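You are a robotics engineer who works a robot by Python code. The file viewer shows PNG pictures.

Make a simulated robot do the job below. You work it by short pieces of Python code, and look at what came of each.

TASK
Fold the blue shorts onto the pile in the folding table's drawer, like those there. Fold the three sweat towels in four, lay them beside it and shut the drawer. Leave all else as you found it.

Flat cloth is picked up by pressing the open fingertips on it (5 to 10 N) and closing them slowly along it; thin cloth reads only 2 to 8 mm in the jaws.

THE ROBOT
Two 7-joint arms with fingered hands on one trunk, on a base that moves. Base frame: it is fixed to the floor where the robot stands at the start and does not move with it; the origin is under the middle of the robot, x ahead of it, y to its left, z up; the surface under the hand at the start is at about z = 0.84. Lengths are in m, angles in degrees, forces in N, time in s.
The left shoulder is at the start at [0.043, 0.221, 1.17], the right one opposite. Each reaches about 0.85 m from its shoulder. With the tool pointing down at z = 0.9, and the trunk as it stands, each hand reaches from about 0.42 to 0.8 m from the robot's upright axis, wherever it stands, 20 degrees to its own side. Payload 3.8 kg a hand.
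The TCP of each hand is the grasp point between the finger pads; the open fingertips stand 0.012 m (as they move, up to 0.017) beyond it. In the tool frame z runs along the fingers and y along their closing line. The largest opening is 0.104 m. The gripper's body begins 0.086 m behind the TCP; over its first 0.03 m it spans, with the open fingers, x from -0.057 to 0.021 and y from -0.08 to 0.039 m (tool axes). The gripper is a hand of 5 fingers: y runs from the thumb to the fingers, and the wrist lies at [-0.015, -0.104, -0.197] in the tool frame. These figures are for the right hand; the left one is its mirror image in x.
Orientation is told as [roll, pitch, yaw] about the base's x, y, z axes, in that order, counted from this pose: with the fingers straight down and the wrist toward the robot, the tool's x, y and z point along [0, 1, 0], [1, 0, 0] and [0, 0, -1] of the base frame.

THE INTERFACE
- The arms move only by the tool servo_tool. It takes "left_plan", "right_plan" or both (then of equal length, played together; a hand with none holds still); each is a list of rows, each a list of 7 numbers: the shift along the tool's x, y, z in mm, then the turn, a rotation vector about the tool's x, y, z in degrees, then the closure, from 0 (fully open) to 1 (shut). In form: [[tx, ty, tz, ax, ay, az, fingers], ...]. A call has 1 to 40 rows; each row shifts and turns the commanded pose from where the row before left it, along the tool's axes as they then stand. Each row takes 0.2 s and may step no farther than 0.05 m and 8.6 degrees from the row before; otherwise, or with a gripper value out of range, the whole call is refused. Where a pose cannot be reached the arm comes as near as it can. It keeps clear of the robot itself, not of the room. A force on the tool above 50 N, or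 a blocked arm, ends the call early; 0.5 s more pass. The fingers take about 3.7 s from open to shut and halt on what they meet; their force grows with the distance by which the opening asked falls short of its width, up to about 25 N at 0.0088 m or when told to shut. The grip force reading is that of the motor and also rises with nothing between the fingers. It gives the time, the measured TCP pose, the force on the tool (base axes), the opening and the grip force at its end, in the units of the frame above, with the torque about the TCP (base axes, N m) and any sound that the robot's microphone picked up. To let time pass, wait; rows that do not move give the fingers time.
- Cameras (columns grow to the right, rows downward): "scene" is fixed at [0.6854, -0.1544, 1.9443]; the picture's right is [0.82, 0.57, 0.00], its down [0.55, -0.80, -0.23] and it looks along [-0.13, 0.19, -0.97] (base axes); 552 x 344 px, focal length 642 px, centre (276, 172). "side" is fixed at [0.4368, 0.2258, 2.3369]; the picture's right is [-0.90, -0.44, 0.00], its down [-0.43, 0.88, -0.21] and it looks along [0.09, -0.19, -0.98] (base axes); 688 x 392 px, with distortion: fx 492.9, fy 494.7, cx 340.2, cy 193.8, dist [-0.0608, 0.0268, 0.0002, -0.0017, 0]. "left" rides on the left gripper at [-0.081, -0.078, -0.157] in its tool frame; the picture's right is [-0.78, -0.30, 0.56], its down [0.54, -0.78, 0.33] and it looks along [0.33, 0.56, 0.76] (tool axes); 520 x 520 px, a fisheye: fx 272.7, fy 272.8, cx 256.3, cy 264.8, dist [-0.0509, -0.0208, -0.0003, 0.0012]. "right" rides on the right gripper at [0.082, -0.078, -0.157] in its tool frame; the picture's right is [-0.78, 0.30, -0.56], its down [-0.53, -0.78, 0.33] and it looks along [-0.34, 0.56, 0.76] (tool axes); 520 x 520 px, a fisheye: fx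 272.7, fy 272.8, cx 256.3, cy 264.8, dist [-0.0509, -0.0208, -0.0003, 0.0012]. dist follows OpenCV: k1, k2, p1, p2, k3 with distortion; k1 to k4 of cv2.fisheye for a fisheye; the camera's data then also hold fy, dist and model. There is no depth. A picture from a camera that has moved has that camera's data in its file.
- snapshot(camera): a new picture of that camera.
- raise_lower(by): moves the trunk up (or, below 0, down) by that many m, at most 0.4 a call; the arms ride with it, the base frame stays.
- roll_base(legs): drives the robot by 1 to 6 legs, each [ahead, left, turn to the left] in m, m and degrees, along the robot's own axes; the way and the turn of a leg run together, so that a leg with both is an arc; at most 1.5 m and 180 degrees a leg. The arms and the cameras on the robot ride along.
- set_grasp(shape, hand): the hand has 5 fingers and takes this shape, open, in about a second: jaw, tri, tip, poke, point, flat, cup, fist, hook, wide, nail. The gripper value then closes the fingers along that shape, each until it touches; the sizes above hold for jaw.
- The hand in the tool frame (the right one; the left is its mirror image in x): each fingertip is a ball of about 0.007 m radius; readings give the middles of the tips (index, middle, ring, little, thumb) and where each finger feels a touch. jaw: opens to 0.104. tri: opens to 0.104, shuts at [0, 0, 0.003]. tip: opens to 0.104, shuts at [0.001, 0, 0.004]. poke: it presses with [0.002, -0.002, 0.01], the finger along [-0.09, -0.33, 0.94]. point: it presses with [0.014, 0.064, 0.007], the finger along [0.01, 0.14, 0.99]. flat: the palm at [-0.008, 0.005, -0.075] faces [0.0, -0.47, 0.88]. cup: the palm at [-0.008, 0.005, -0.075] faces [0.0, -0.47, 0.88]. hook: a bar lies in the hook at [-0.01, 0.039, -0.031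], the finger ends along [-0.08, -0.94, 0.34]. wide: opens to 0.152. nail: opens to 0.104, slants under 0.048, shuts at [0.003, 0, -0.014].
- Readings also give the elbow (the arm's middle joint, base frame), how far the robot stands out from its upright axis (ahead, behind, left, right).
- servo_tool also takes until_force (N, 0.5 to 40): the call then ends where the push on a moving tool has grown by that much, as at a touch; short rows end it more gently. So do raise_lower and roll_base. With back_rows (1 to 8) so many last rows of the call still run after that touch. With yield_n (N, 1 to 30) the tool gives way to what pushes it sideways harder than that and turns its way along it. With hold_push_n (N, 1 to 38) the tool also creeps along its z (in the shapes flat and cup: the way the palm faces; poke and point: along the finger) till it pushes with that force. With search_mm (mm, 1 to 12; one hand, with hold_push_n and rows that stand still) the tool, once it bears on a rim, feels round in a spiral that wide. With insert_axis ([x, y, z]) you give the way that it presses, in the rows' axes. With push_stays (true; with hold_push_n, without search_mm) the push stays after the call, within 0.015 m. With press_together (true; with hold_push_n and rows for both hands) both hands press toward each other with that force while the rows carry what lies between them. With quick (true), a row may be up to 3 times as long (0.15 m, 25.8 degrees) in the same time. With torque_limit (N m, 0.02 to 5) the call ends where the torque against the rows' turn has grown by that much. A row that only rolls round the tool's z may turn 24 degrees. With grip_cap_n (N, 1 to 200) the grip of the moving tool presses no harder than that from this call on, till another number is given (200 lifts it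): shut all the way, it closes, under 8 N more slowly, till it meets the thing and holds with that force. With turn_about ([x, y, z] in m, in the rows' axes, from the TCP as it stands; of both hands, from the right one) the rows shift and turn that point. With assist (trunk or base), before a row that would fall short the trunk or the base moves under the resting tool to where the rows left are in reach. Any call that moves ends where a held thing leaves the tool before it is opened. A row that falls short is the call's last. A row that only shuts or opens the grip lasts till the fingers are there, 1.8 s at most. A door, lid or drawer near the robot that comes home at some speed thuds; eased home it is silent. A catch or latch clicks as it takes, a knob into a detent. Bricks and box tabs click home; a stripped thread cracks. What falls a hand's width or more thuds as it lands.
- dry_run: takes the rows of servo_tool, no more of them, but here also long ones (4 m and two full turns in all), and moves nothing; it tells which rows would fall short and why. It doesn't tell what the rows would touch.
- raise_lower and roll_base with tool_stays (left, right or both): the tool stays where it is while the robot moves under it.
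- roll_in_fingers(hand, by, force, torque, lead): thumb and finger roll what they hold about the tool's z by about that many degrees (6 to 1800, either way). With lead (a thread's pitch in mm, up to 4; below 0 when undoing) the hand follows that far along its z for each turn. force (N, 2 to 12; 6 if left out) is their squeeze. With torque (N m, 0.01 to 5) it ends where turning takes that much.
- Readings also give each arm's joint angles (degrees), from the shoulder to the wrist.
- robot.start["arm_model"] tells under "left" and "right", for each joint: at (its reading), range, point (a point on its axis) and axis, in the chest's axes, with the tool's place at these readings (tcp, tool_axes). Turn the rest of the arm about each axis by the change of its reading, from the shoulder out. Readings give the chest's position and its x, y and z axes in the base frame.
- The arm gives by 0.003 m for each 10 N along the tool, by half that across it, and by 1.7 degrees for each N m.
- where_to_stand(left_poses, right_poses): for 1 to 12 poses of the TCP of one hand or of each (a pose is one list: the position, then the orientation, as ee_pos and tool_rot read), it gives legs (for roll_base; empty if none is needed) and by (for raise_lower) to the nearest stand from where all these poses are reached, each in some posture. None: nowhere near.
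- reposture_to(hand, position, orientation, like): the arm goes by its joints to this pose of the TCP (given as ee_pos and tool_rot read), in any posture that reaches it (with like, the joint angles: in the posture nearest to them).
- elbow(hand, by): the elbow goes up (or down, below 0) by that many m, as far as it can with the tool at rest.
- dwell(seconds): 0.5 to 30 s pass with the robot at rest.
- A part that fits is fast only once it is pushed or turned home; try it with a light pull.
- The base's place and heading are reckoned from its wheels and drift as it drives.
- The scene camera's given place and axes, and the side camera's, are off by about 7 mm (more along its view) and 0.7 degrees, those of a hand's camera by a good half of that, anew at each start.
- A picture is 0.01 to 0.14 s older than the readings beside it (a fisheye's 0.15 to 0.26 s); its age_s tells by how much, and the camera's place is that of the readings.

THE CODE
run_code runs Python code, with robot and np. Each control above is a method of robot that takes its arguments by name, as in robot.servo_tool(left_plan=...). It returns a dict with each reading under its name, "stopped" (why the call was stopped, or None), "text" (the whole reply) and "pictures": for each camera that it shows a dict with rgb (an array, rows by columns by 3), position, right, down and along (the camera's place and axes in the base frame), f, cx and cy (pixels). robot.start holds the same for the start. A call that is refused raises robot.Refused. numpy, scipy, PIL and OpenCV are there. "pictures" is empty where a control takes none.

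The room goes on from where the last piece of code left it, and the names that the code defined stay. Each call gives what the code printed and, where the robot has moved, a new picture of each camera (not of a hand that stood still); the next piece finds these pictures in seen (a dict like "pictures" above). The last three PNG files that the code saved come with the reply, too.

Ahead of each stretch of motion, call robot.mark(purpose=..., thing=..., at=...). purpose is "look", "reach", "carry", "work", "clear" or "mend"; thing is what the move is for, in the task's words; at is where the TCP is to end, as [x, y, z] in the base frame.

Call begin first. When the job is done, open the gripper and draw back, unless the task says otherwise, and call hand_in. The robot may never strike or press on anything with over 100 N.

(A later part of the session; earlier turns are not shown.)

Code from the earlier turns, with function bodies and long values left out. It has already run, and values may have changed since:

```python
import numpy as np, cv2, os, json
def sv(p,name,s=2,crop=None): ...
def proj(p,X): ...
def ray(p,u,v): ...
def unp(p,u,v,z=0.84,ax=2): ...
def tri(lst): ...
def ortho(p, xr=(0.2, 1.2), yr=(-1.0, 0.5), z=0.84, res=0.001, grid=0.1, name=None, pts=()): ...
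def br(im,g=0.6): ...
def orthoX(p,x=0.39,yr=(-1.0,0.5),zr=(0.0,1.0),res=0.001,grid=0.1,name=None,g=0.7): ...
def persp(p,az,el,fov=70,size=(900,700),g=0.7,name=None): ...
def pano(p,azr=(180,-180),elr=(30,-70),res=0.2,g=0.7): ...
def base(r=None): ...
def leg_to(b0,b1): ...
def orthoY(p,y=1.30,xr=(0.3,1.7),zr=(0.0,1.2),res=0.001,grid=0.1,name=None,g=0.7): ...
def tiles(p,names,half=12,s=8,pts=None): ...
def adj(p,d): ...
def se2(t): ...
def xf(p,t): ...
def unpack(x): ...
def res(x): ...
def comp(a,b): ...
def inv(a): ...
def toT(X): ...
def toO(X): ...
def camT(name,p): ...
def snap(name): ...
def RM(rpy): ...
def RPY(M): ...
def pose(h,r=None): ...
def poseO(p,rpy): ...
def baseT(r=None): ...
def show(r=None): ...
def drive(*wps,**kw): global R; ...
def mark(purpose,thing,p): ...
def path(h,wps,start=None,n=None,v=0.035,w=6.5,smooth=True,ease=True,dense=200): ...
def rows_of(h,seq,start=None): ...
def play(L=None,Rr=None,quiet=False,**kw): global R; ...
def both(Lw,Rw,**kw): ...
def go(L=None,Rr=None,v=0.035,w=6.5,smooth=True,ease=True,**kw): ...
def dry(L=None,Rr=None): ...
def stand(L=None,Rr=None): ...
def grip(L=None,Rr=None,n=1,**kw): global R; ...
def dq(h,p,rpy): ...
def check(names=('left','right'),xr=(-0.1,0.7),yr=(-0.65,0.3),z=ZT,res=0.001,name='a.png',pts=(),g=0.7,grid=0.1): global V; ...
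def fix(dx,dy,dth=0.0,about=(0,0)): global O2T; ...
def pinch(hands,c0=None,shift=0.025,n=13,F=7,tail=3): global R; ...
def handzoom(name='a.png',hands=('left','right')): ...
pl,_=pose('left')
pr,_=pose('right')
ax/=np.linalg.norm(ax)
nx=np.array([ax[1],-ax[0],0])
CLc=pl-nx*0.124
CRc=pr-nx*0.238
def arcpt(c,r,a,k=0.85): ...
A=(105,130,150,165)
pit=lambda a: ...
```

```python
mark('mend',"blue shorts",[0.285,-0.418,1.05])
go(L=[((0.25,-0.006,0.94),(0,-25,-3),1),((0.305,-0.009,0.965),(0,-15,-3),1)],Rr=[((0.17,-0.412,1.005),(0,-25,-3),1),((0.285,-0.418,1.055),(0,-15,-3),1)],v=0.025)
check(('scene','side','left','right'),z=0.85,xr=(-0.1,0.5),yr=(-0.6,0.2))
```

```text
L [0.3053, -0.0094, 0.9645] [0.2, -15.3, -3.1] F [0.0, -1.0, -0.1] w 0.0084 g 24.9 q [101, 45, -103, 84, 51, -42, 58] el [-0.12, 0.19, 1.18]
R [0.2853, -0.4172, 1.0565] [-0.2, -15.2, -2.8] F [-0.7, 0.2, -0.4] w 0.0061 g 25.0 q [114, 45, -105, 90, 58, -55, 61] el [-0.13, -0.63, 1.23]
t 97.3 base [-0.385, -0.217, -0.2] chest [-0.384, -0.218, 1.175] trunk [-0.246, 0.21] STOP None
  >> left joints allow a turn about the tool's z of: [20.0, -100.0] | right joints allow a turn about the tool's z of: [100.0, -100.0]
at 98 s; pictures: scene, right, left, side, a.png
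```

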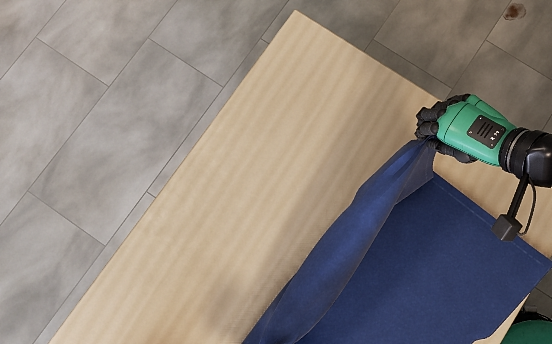

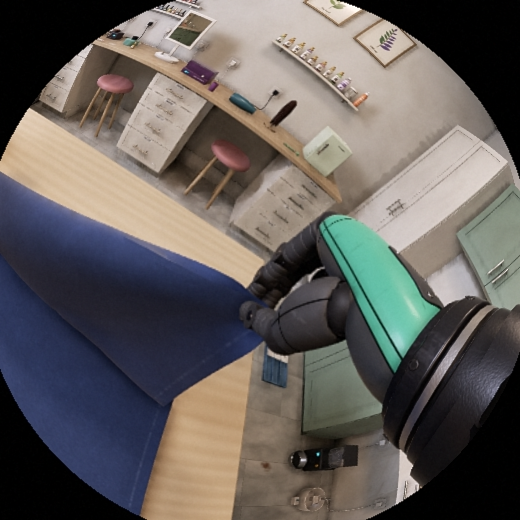

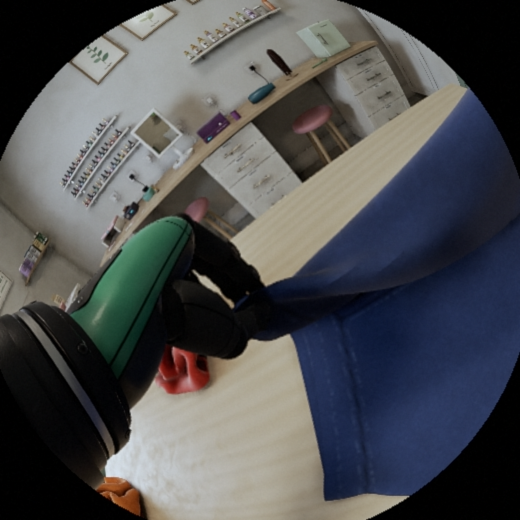

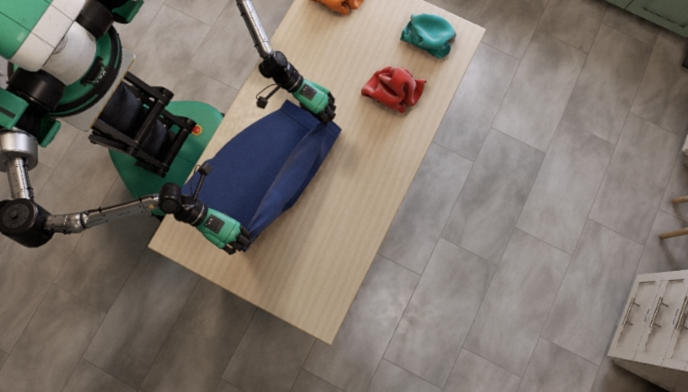

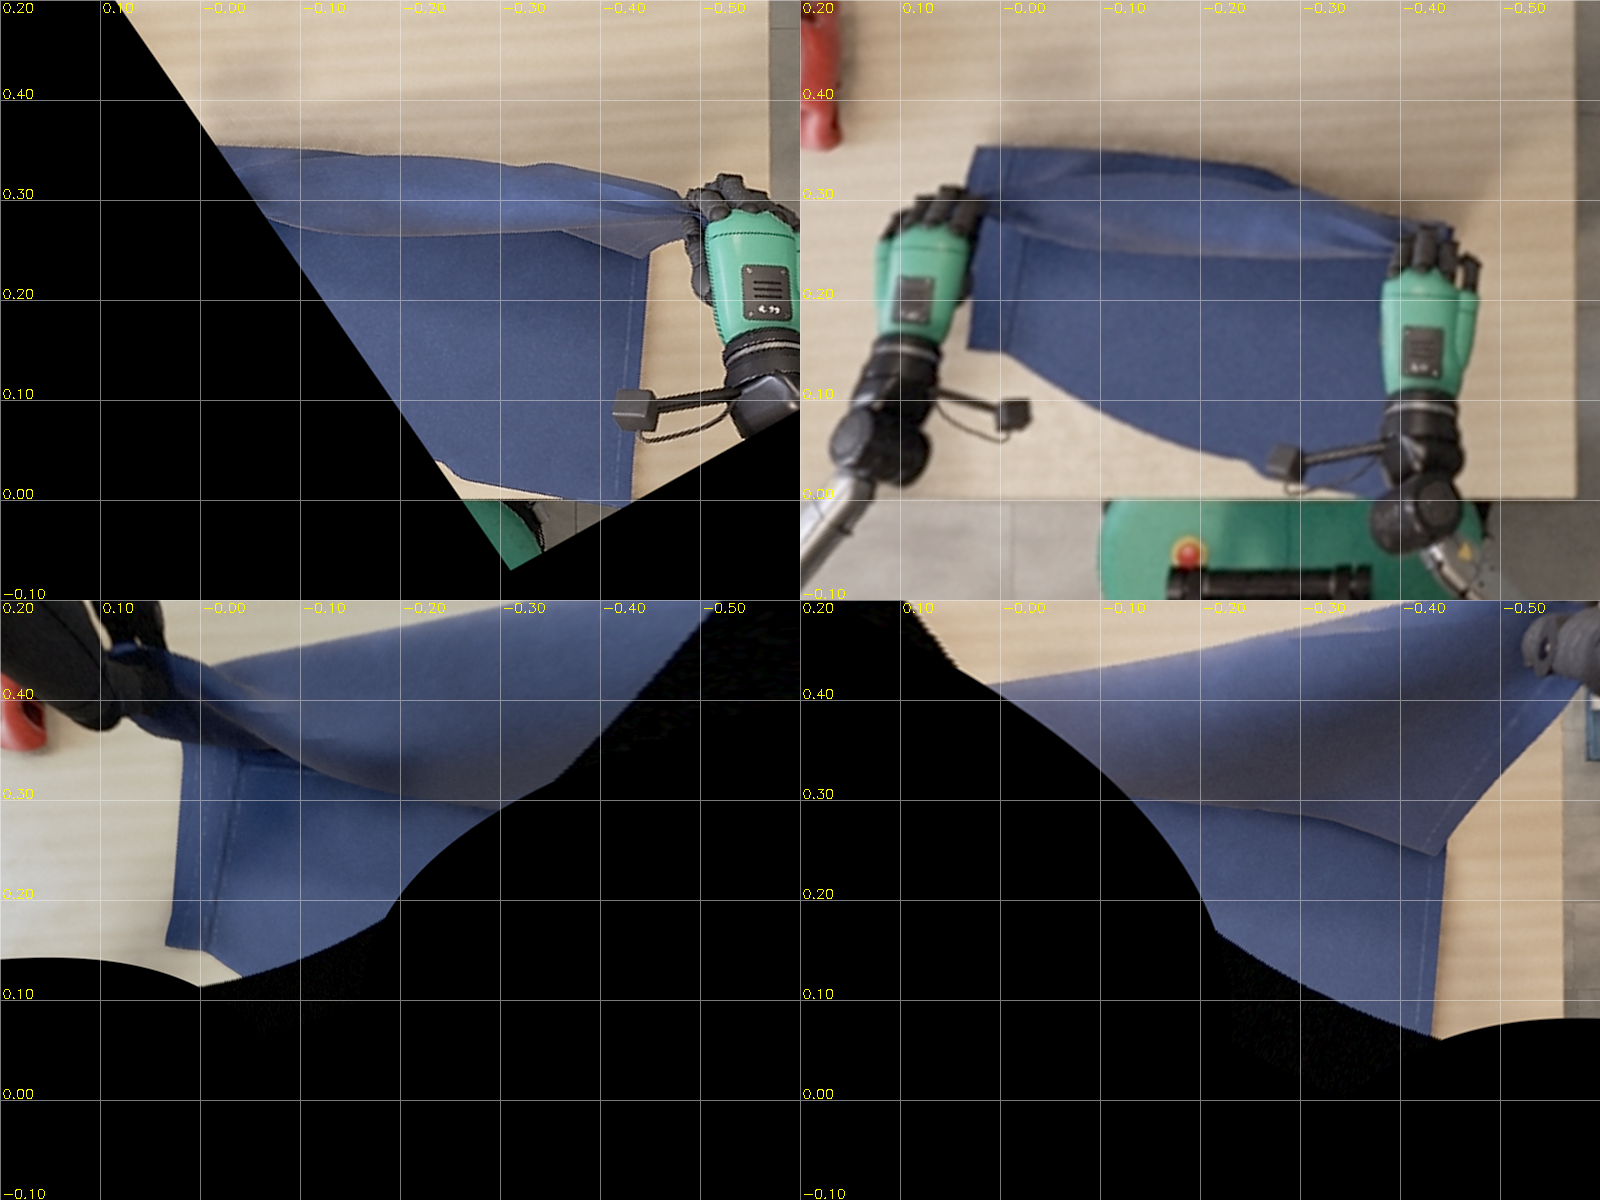

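```python
go(L=[((0.315,-0.011,0.968),(0,-15,-3),1)],Rr=[((0.305,-0.419,1.074),(0,-15,-3),1)],v=0.012)
check(('scene','right'),z=0.85,xr=(0.1,0.45),yr=(-0.6,-0.2),res=0.0005,grid=0.05)
```

```text
L [0.315, -0.01, 0.969] [-0.1, -14.9, -3.1] F [0.0, -1.2, -0.3] w 0.0076 g 25.0 q [101, 44, -102, 81, 54, -42, 55] el [-0.11, 0.18, 1.18]
R [0.305, -0.4193, 1.074] [0.2, -14.8, -3.3] F [-0.3, 0.6, -0.7] w 0.0061 g 24.6 q [114, 42, -103, 84, 62, -55, 57] el [-0.12, -0.61, 1.23]
t 99.7 base [-0.385, -0.217, -0.2] chest [-0.384, -0.218, 1.175] trunk [-0.246, 0.21] STOP None
  >> left joints allow a turn about the tool's z of: [20.0, -100.0] | right joints allow a turn about the tool's z of: [90.0, -90.0]
at 100 s; pictures: scene, right, left, side, a.png
```

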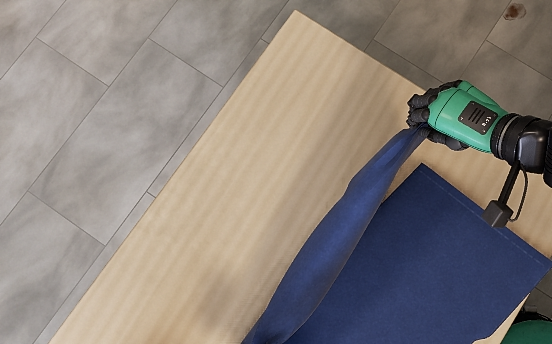

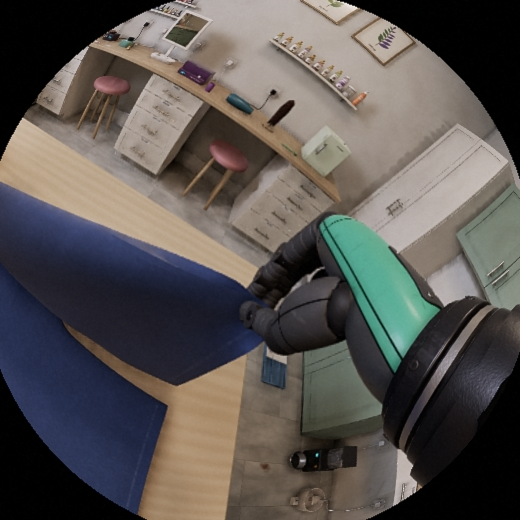

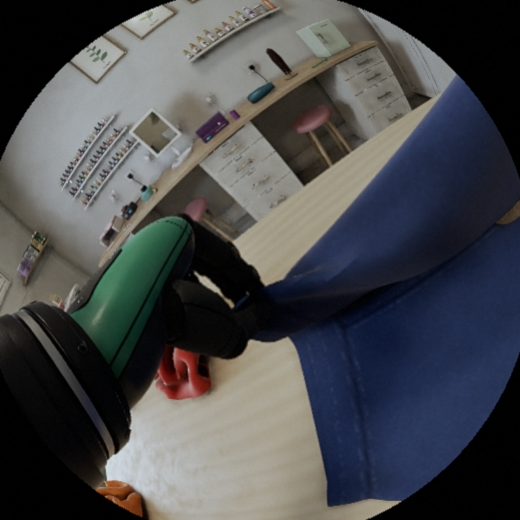

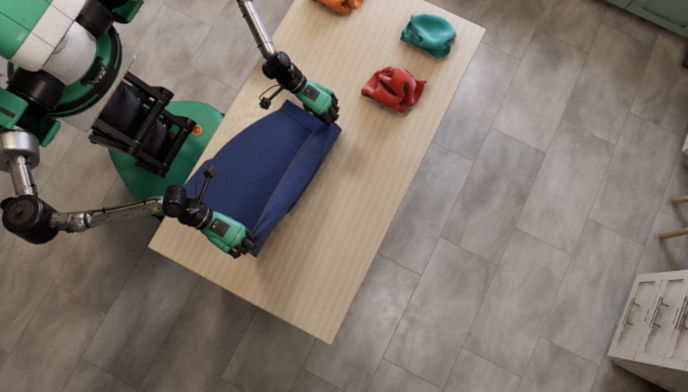

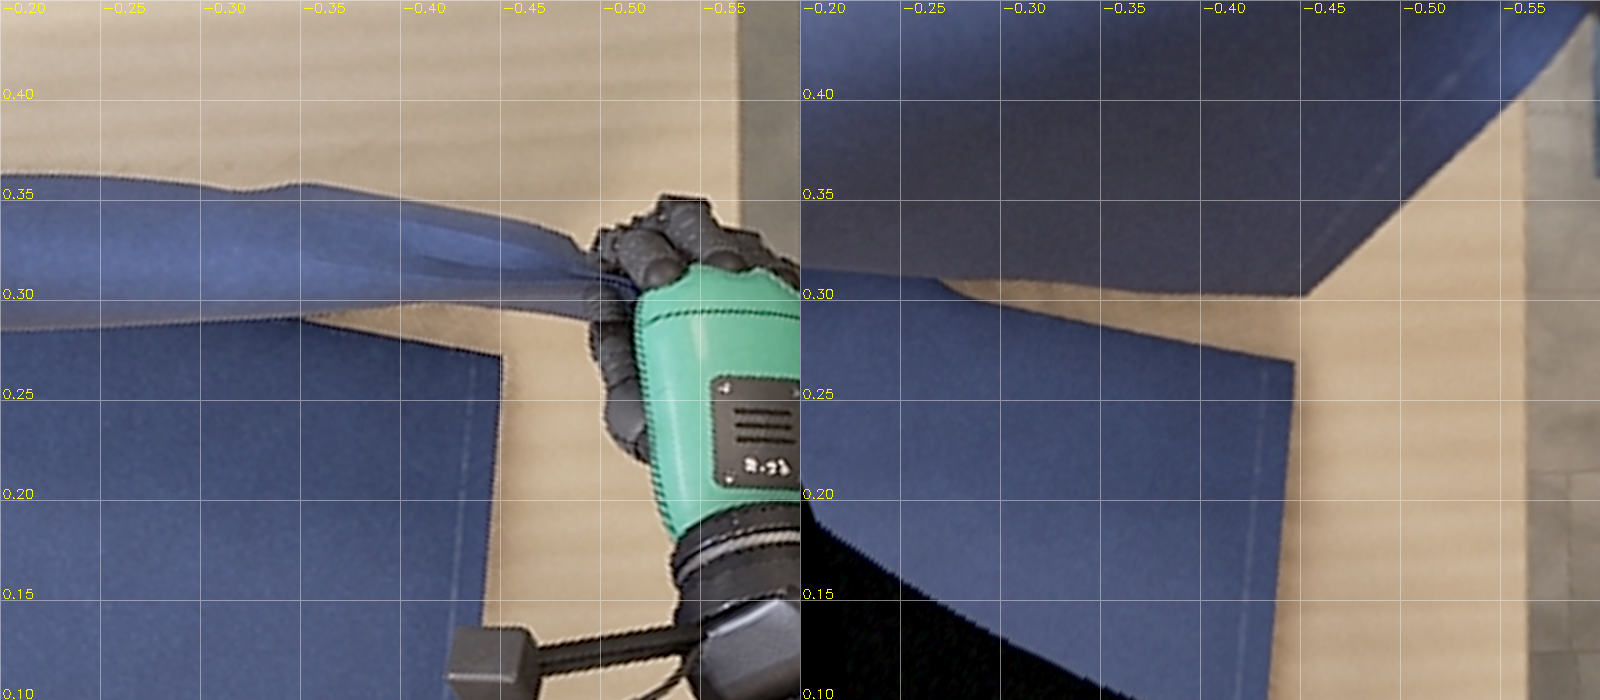

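```python
mark('work',"blue shorts",[0.098,-0.407,0.888])
go(L=[((0.308,-0.010,0.96),(0,-15,-3),1),((0.28,-0.008,0.95),(0,-17,-3),1),((0.245,-0.006,0.925),(0,-20,-3),1),((0.222,-0.004,0.90),(0,-20,-3),1),((0.214,-0.004,0.888),(0,-20,-3),1)],
   Rr=[((0.292,-0.419,1.043),(0,-15,-3),1),((0.245,-0.416,1.015),(0,-17,-3),1),((0.17,-0.412,0.968),(0,-20,-3),1),((0.112,-0.408,0.912),(0,-20,-3),1),((0.098,-0.407,0.888),(0,-20,-3),1)],v=0.02)
check(('scene','side'),z=0.85,xr=(-0.1,0.45),yr=(-0.6,0.15),res=0.0008)
```

```text
L [0.2132, -0.0043, 0.8887] [-0.0, -19.6, -2.6] F [-0.1, -0.6, -0.1] w 0.0057 g 24.9 q [90, 59, -103, 108, 21, -46, 81] el [-0.17, 0.24, 1.14]
R [0.0986, -0.4078, 0.8868] [-0.1, -20.1, -3.0] F [-0.3, 0.3, 0.2] w 0.0061 g 25.4 q [95, 65, -115, 132, 9, -66, 98] el [-0.2, -0.69, 1.15]
t 104.0 base [-0.385, -0.217, -0.2] chest [-0.384, -0.218, 1.174] trunk [-0.246, 0.21] STOP None
  >> left joints allow a turn about the tool's z of: [40.0, -140.0] | right joints allow a turn about the tool's z of: [90.0, -60.0]
at 104 s; pictures: scene, right, left, side, a.png
```

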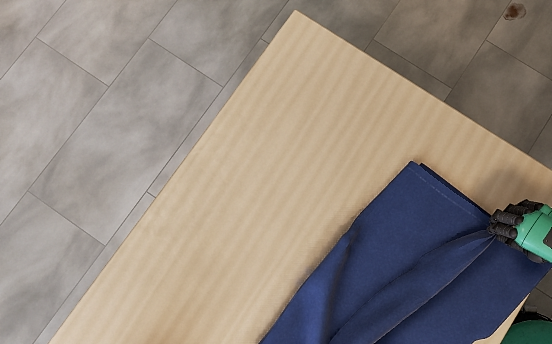

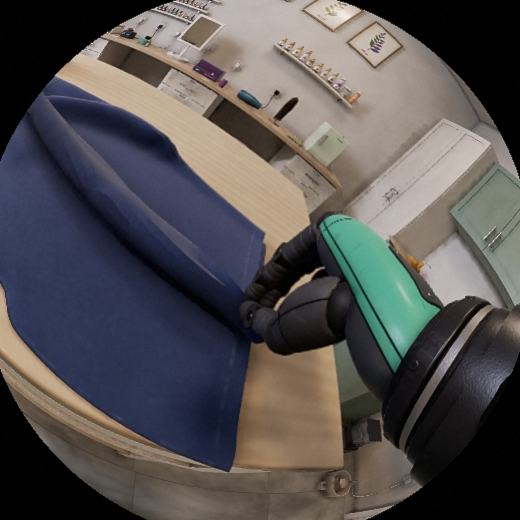

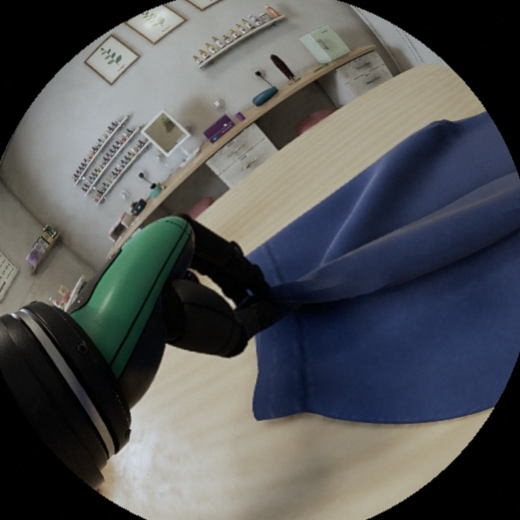

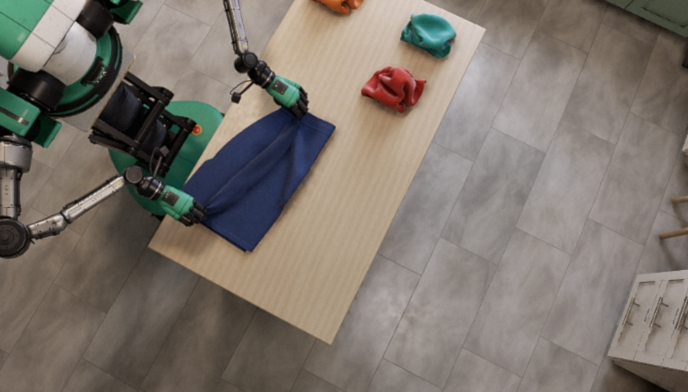

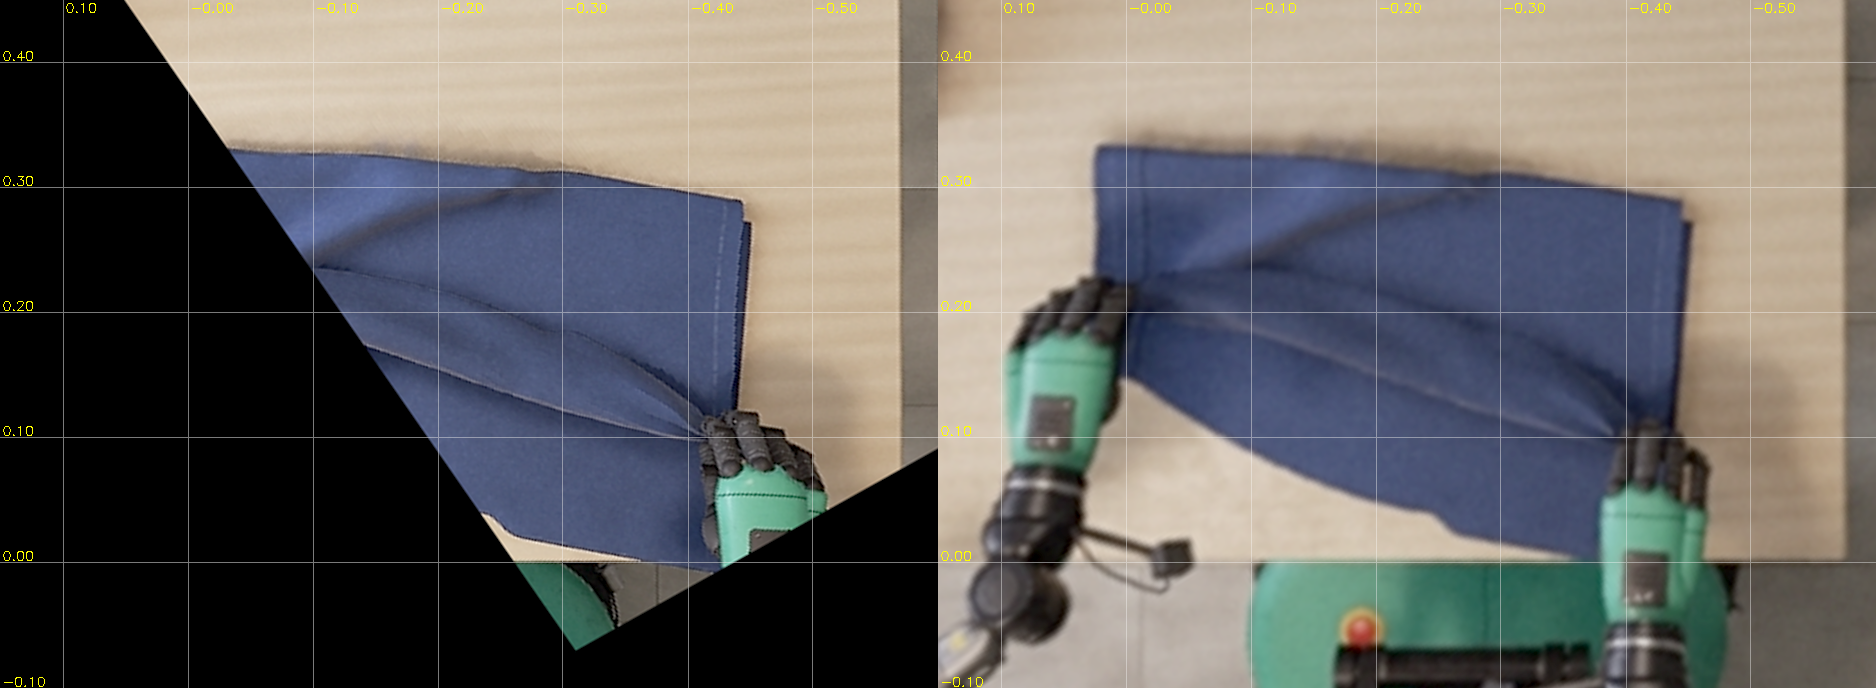

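```python
go(L=[((0.212,-0.003,0.884),(0,-10,-3),1)],Rr=[((0.080,-0.410,0.882),(0,-10,-3),1)],v=0.008,w=3,quiet=True)
mark('clear',"blue shorts",[0.03,-0.408,0.885])
nL=[((0.212-0.035*i/8,-0.003+0.002*i/8,0.884-0.002*i/8),(0,-10+8*i/8,-3),1-0.55*i/8) for i in range(1,9)]
nR=[((0.080-0.035*i/8,-0.410+0.002*i/8,0.882-0.002*i/8),(0,-10+8*i/8,-3),1-0.55*i/8) for i in range(1,9)]
def seq(w): return [(np.array(p,float),RM(r) if np.ndim(r)==1 else r,c) for p,r,c in w]
play(seq(nL+nL[-1:]*2),seq(nR+nR[-1:]*2))
check(('scene','side'),z=0.85,xr=(-0.1,0.45),yr=(-0.6,0.15),res=0.0008)
```

```text
L [0.1777, -0.0012, 0.8819] [0.2, -1.8, -2.9] F [0.0, -0.1, 0.2] w 0.0555 g 0.1 q [98, 58, -107, 105, 51, -51, 62] el [-0.16, 0.23, 1.17]
R [0.0446, -0.4086, 0.8801] [0.1, -1.7, -3.3] F [0.1, -0.1, -0.4] w 0.0551 g 0.0 q [101, 68, -114, 135, 36, -66, 86] el [-0.21, -0.7, 1.17]
t 108.0 base [-0.385, -0.217, -0.2] chest [-0.385, -0.218, 1.175] trunk [-0.246, 0.21] STOP None
  >> left_mean force: [-0.04, 0.09, 0.14] | right_mean force: [-0.04, 0.03, -0.3] | left joints allow a turn about the tool's z of: [150.0, -150.0] | right joints allow a turn about the tool's z of: [100.0, -230.0]
at 108 s; pictures: scene, right, left, side, a.png
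```

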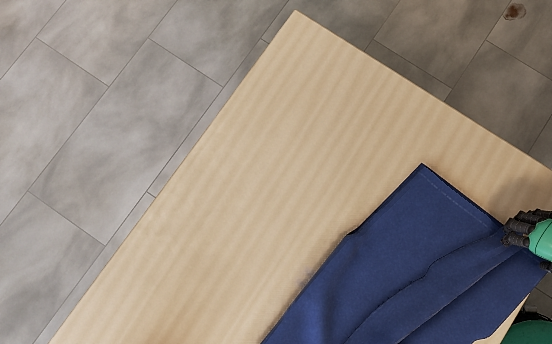

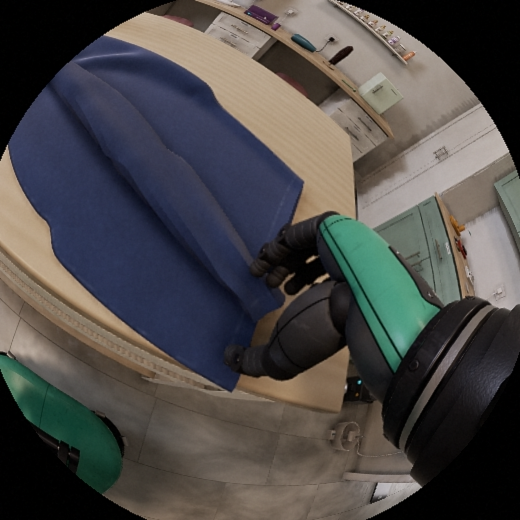

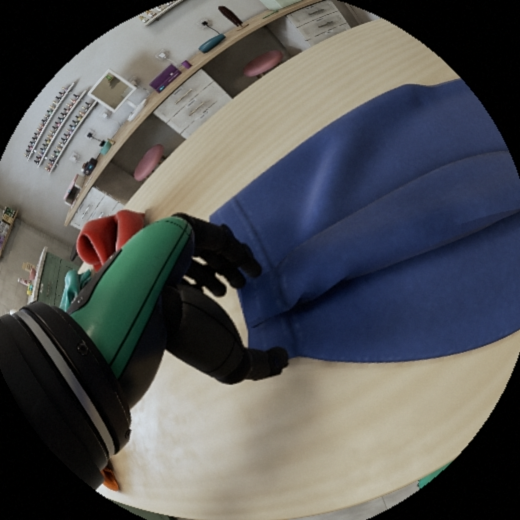

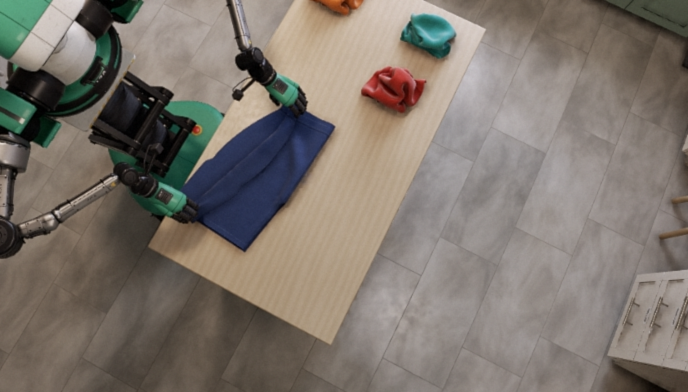

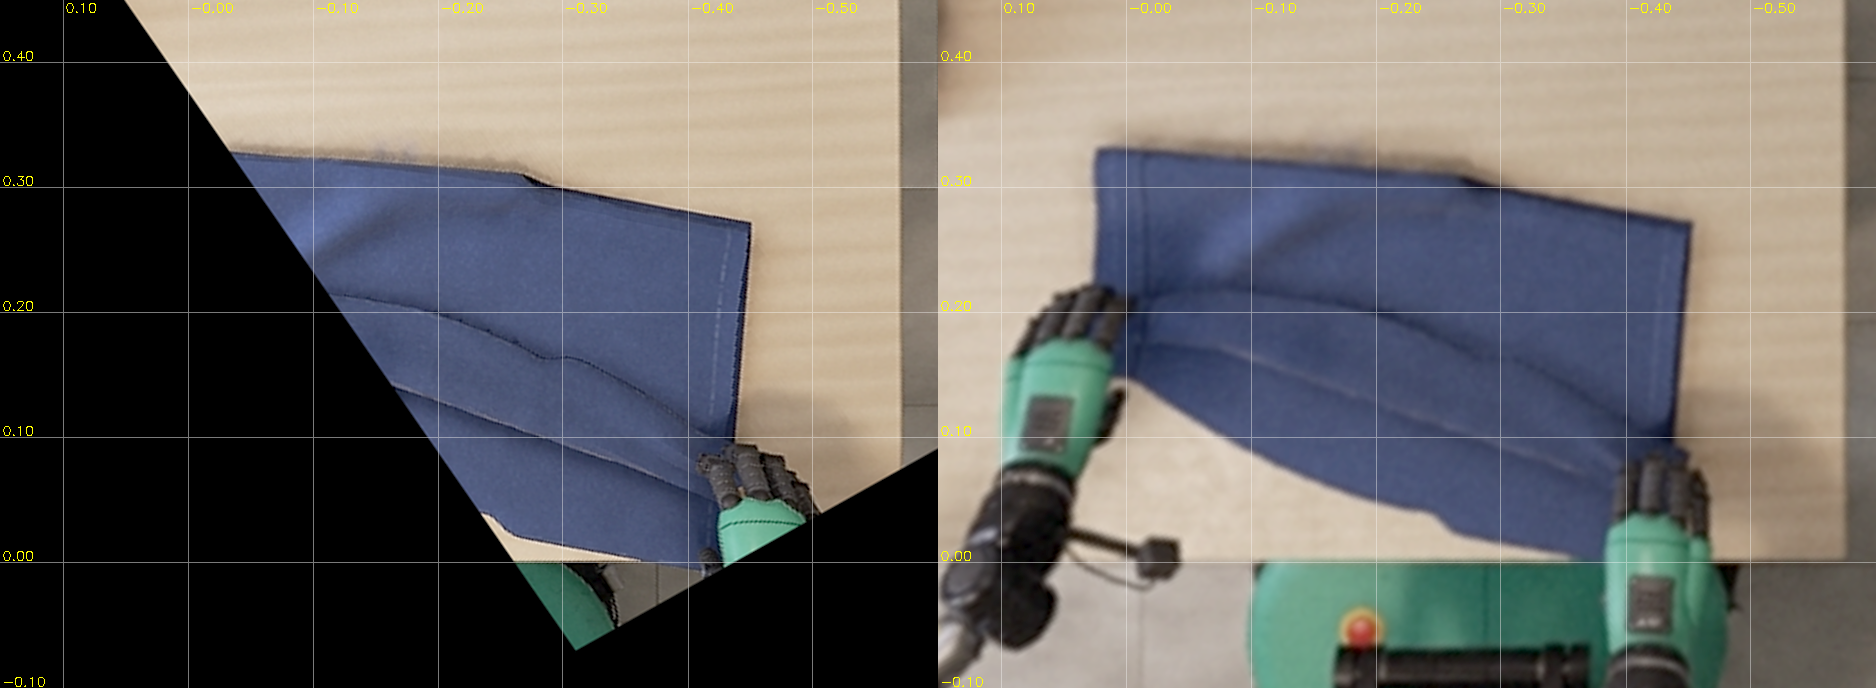

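```python
dry(L=[((0.177,-0.004,0.867),(0,0,-3),0.45),((0.10,0.0,0.867),(0,0,-3),0.45)],Rr=[((0.045,-0.405,0.867),(0,0,-3),0.45),((-0.03,-0.40,0.867),(0,0,-3),0.45)])
handzoom('b.png')
```

```text
right hand would fall short: row 2 (row 2: joint 4 at its end (1 is at the shoulder); short by 0.016 m and 0.0 degrees; the last pose is in reach with the trunk moved by 0.05 m; with assist the robot looks for a place from which the rows are in reach)
left fingertips at the last pose, as now bent (base frame): [[0.879, -0.22, 0.863], [0.877, -0.237, 0.863], [0.875, -0.254, 0.867], [0.872, -0.267, 0.879], [0.949, -0.232, 0.864]]
right fingertips at the last pose, as now bent (base frame): [[1.024, 0.163, 0.863], [1.024, 0.18, 0.864], [1.026, 0.196, 0.868], [1.025, 0.212, 0.88], [1.095, 0.163, 0.864]]
at 108 s; pictures: scene, side, b.png
```

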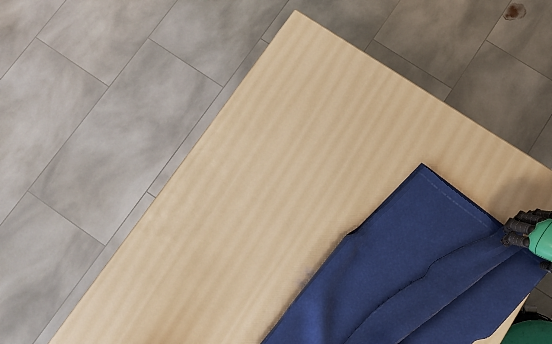

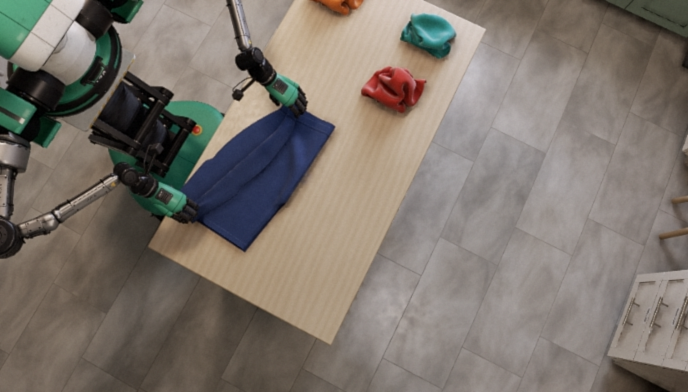

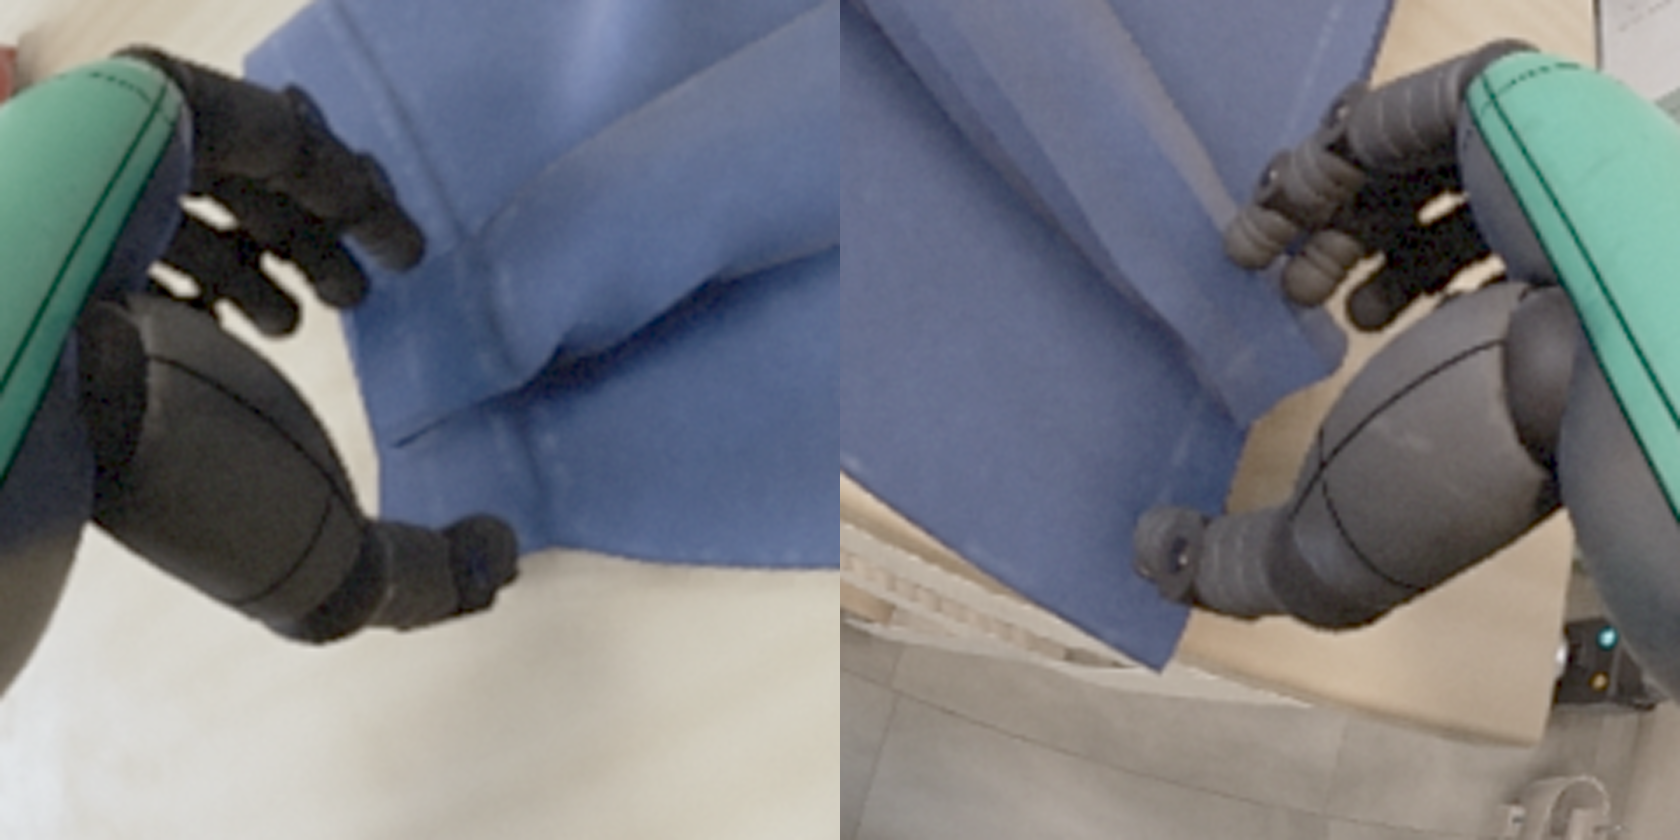

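```python
mark('mend',"blue shorts",[0.105,-0.335,0.868])
go(L=[((0.177,-0.03,0.897),(0,3,-6),0.45),((0.172,-0.075,0.885),(0,5,-10),0.45)],Rr=[((0.07,-0.38,0.897),(0,3,-6),0.45),((0.106,-0.335,0.885),(0,5,-10),0.45)],v=0.025,quiet=True)
go(L=[((0.172,-0.075,0.862),None,0.45)],Rr=[((0.106,-0.335,0.862),None,0.45)],v=0.004,ease=False,until_force=1.2)
handzoom('b.png')
```

```text
L [0.1718, -0.0738, 0.8639] [-0.2, 4.8, -10.1] F [0.0, 0.0, 0.3] w 0.0555 g 0.1 q [97, 46, -106, 99, 60, -52, 57] el [-0.12, 0.19, 1.16]
R [0.1062, -0.3354, 0.8646] [-0.2, 4.6, -10.0] F [-0.3, -0.0, 0.8] w 0.0562 g 0.1 q [98, 43, -109, 114, 50, -71, 92] el [-0.11, -0.62, 1.17]
t 112.1 base [-0.385, -0.217, -0.2] chest [-0.385, -0.218, 1.175] trunk [-0.247, 0.209] STOP stopped in row 6 (right hand): the force on the tool changed by as much as was asked; the commanded pose now lies on the row's line, as far along as the tool got
  >> left joints allow a turn about the tool's z of: [120.0, -140.0] | right joints allow a turn about the tool's z of: [110.0, -220.0] | stopped in row 6 (right hand): the force on the tool changed by as much as was asked; the commanded pose now lies on the row's line, as far along as the tool got
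at 112 s; pictures: scene, right, left, side, b.png
```

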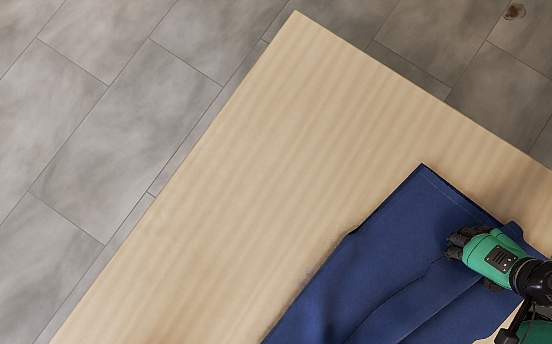

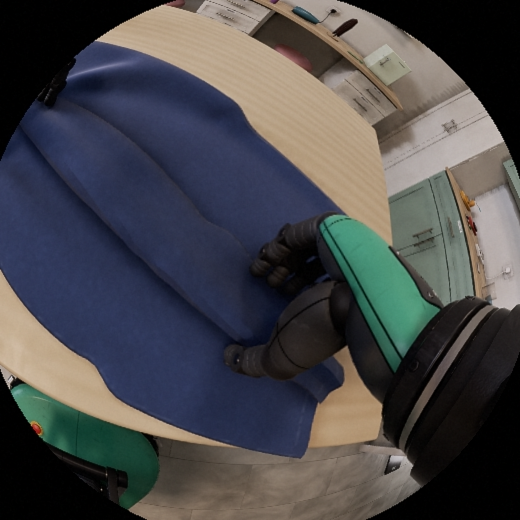

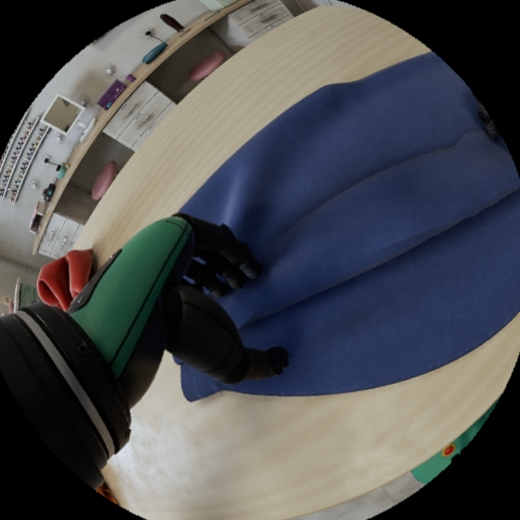

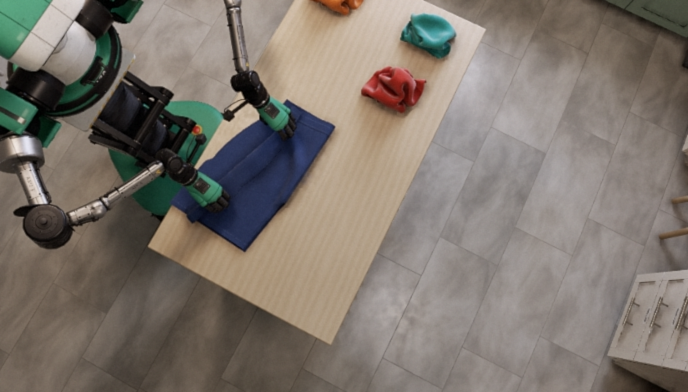

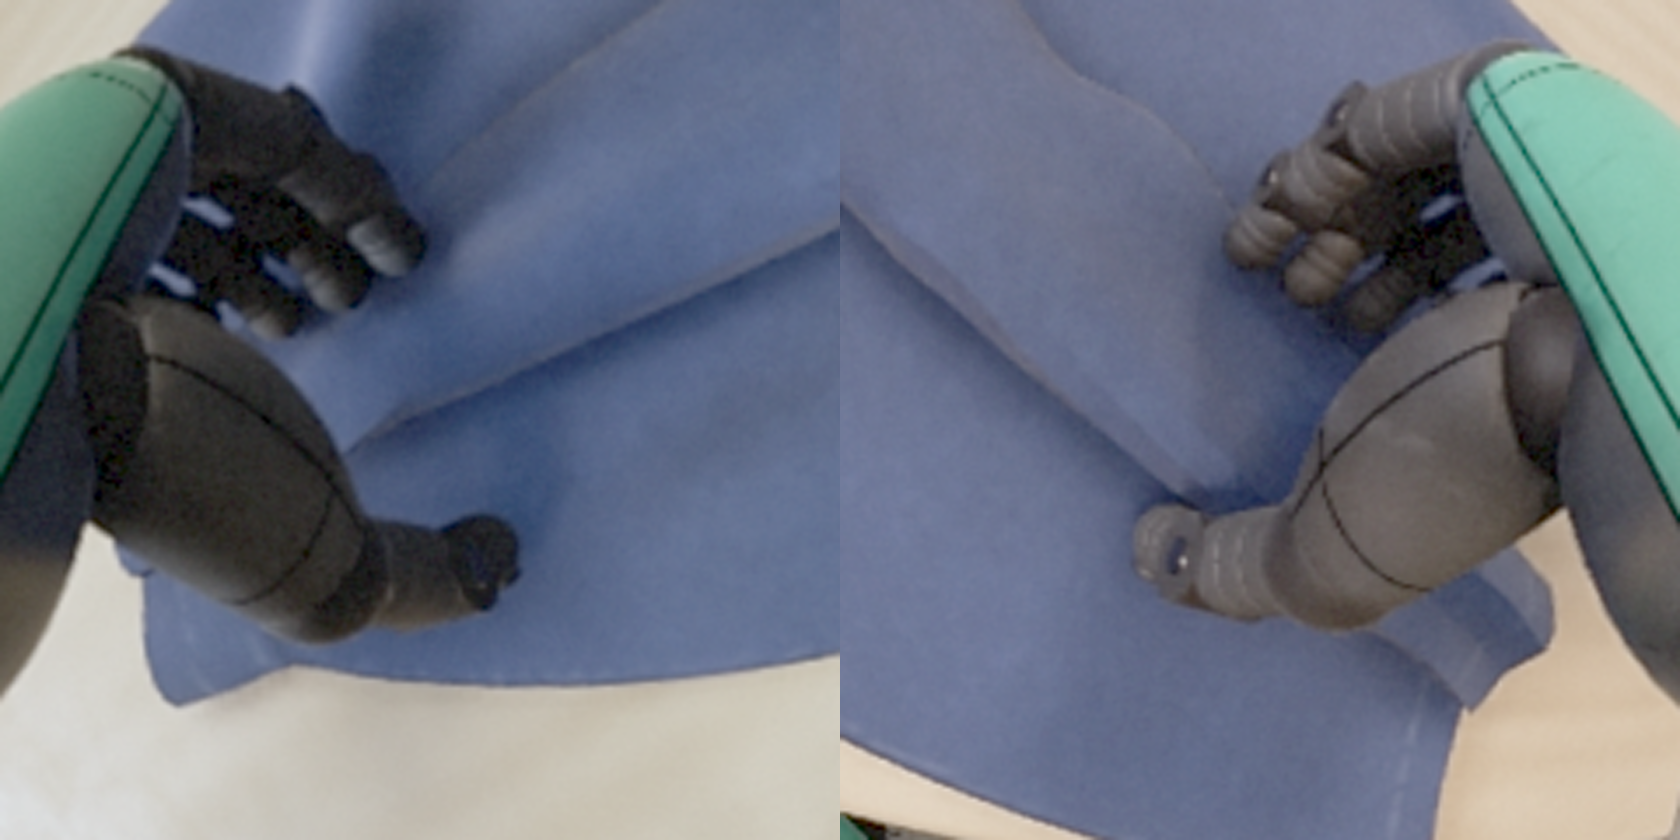

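```python
mark('mend',"blue shorts",[0.0,-0.325,0.865])
go(L=[((0.127,-0.068,0.8635),None,0.45)],Rr=[((0.052,-0.328,0.8645),None,0.45)],v=0.009)
check(('scene','side'),z=0.85,xr=(-0.1,0.45),yr=(-0.6,0.15),res=0.0008)
handzoom('b.png')
```

```text
L [0.1268, -0.0681, 0.864] [-0.2, 4.6, -10.1] F [0.5, -0.4, 1.2] w 0.0559 g 0.0 q [96, 53, -106, 110, 54, -55, 62] el [-0.15, 0.22, 1.16]
R [0.0524, -0.3282, 0.8645] [-0.2, 4.5, -9.9] F [0.8, 0.6, 0.7] w 0.057 g 0.1 q [97, 46, -109, 124, 46, -77, 98] el [-0.12, -0.63, 1.16]
t 114.1 base [-0.385, -0.217, -0.2] chest [-0.385, -0.218, 1.175] trunk [-0.247, 0.209] STOP None
  >> left joints allow a turn about the tool's z of: [190.0, -140.0] | right joints allow a turn about the tool's z of: [90.0, -240.0]
at 114 s; pictures: scene, right, left, side, a.png, b.png
```

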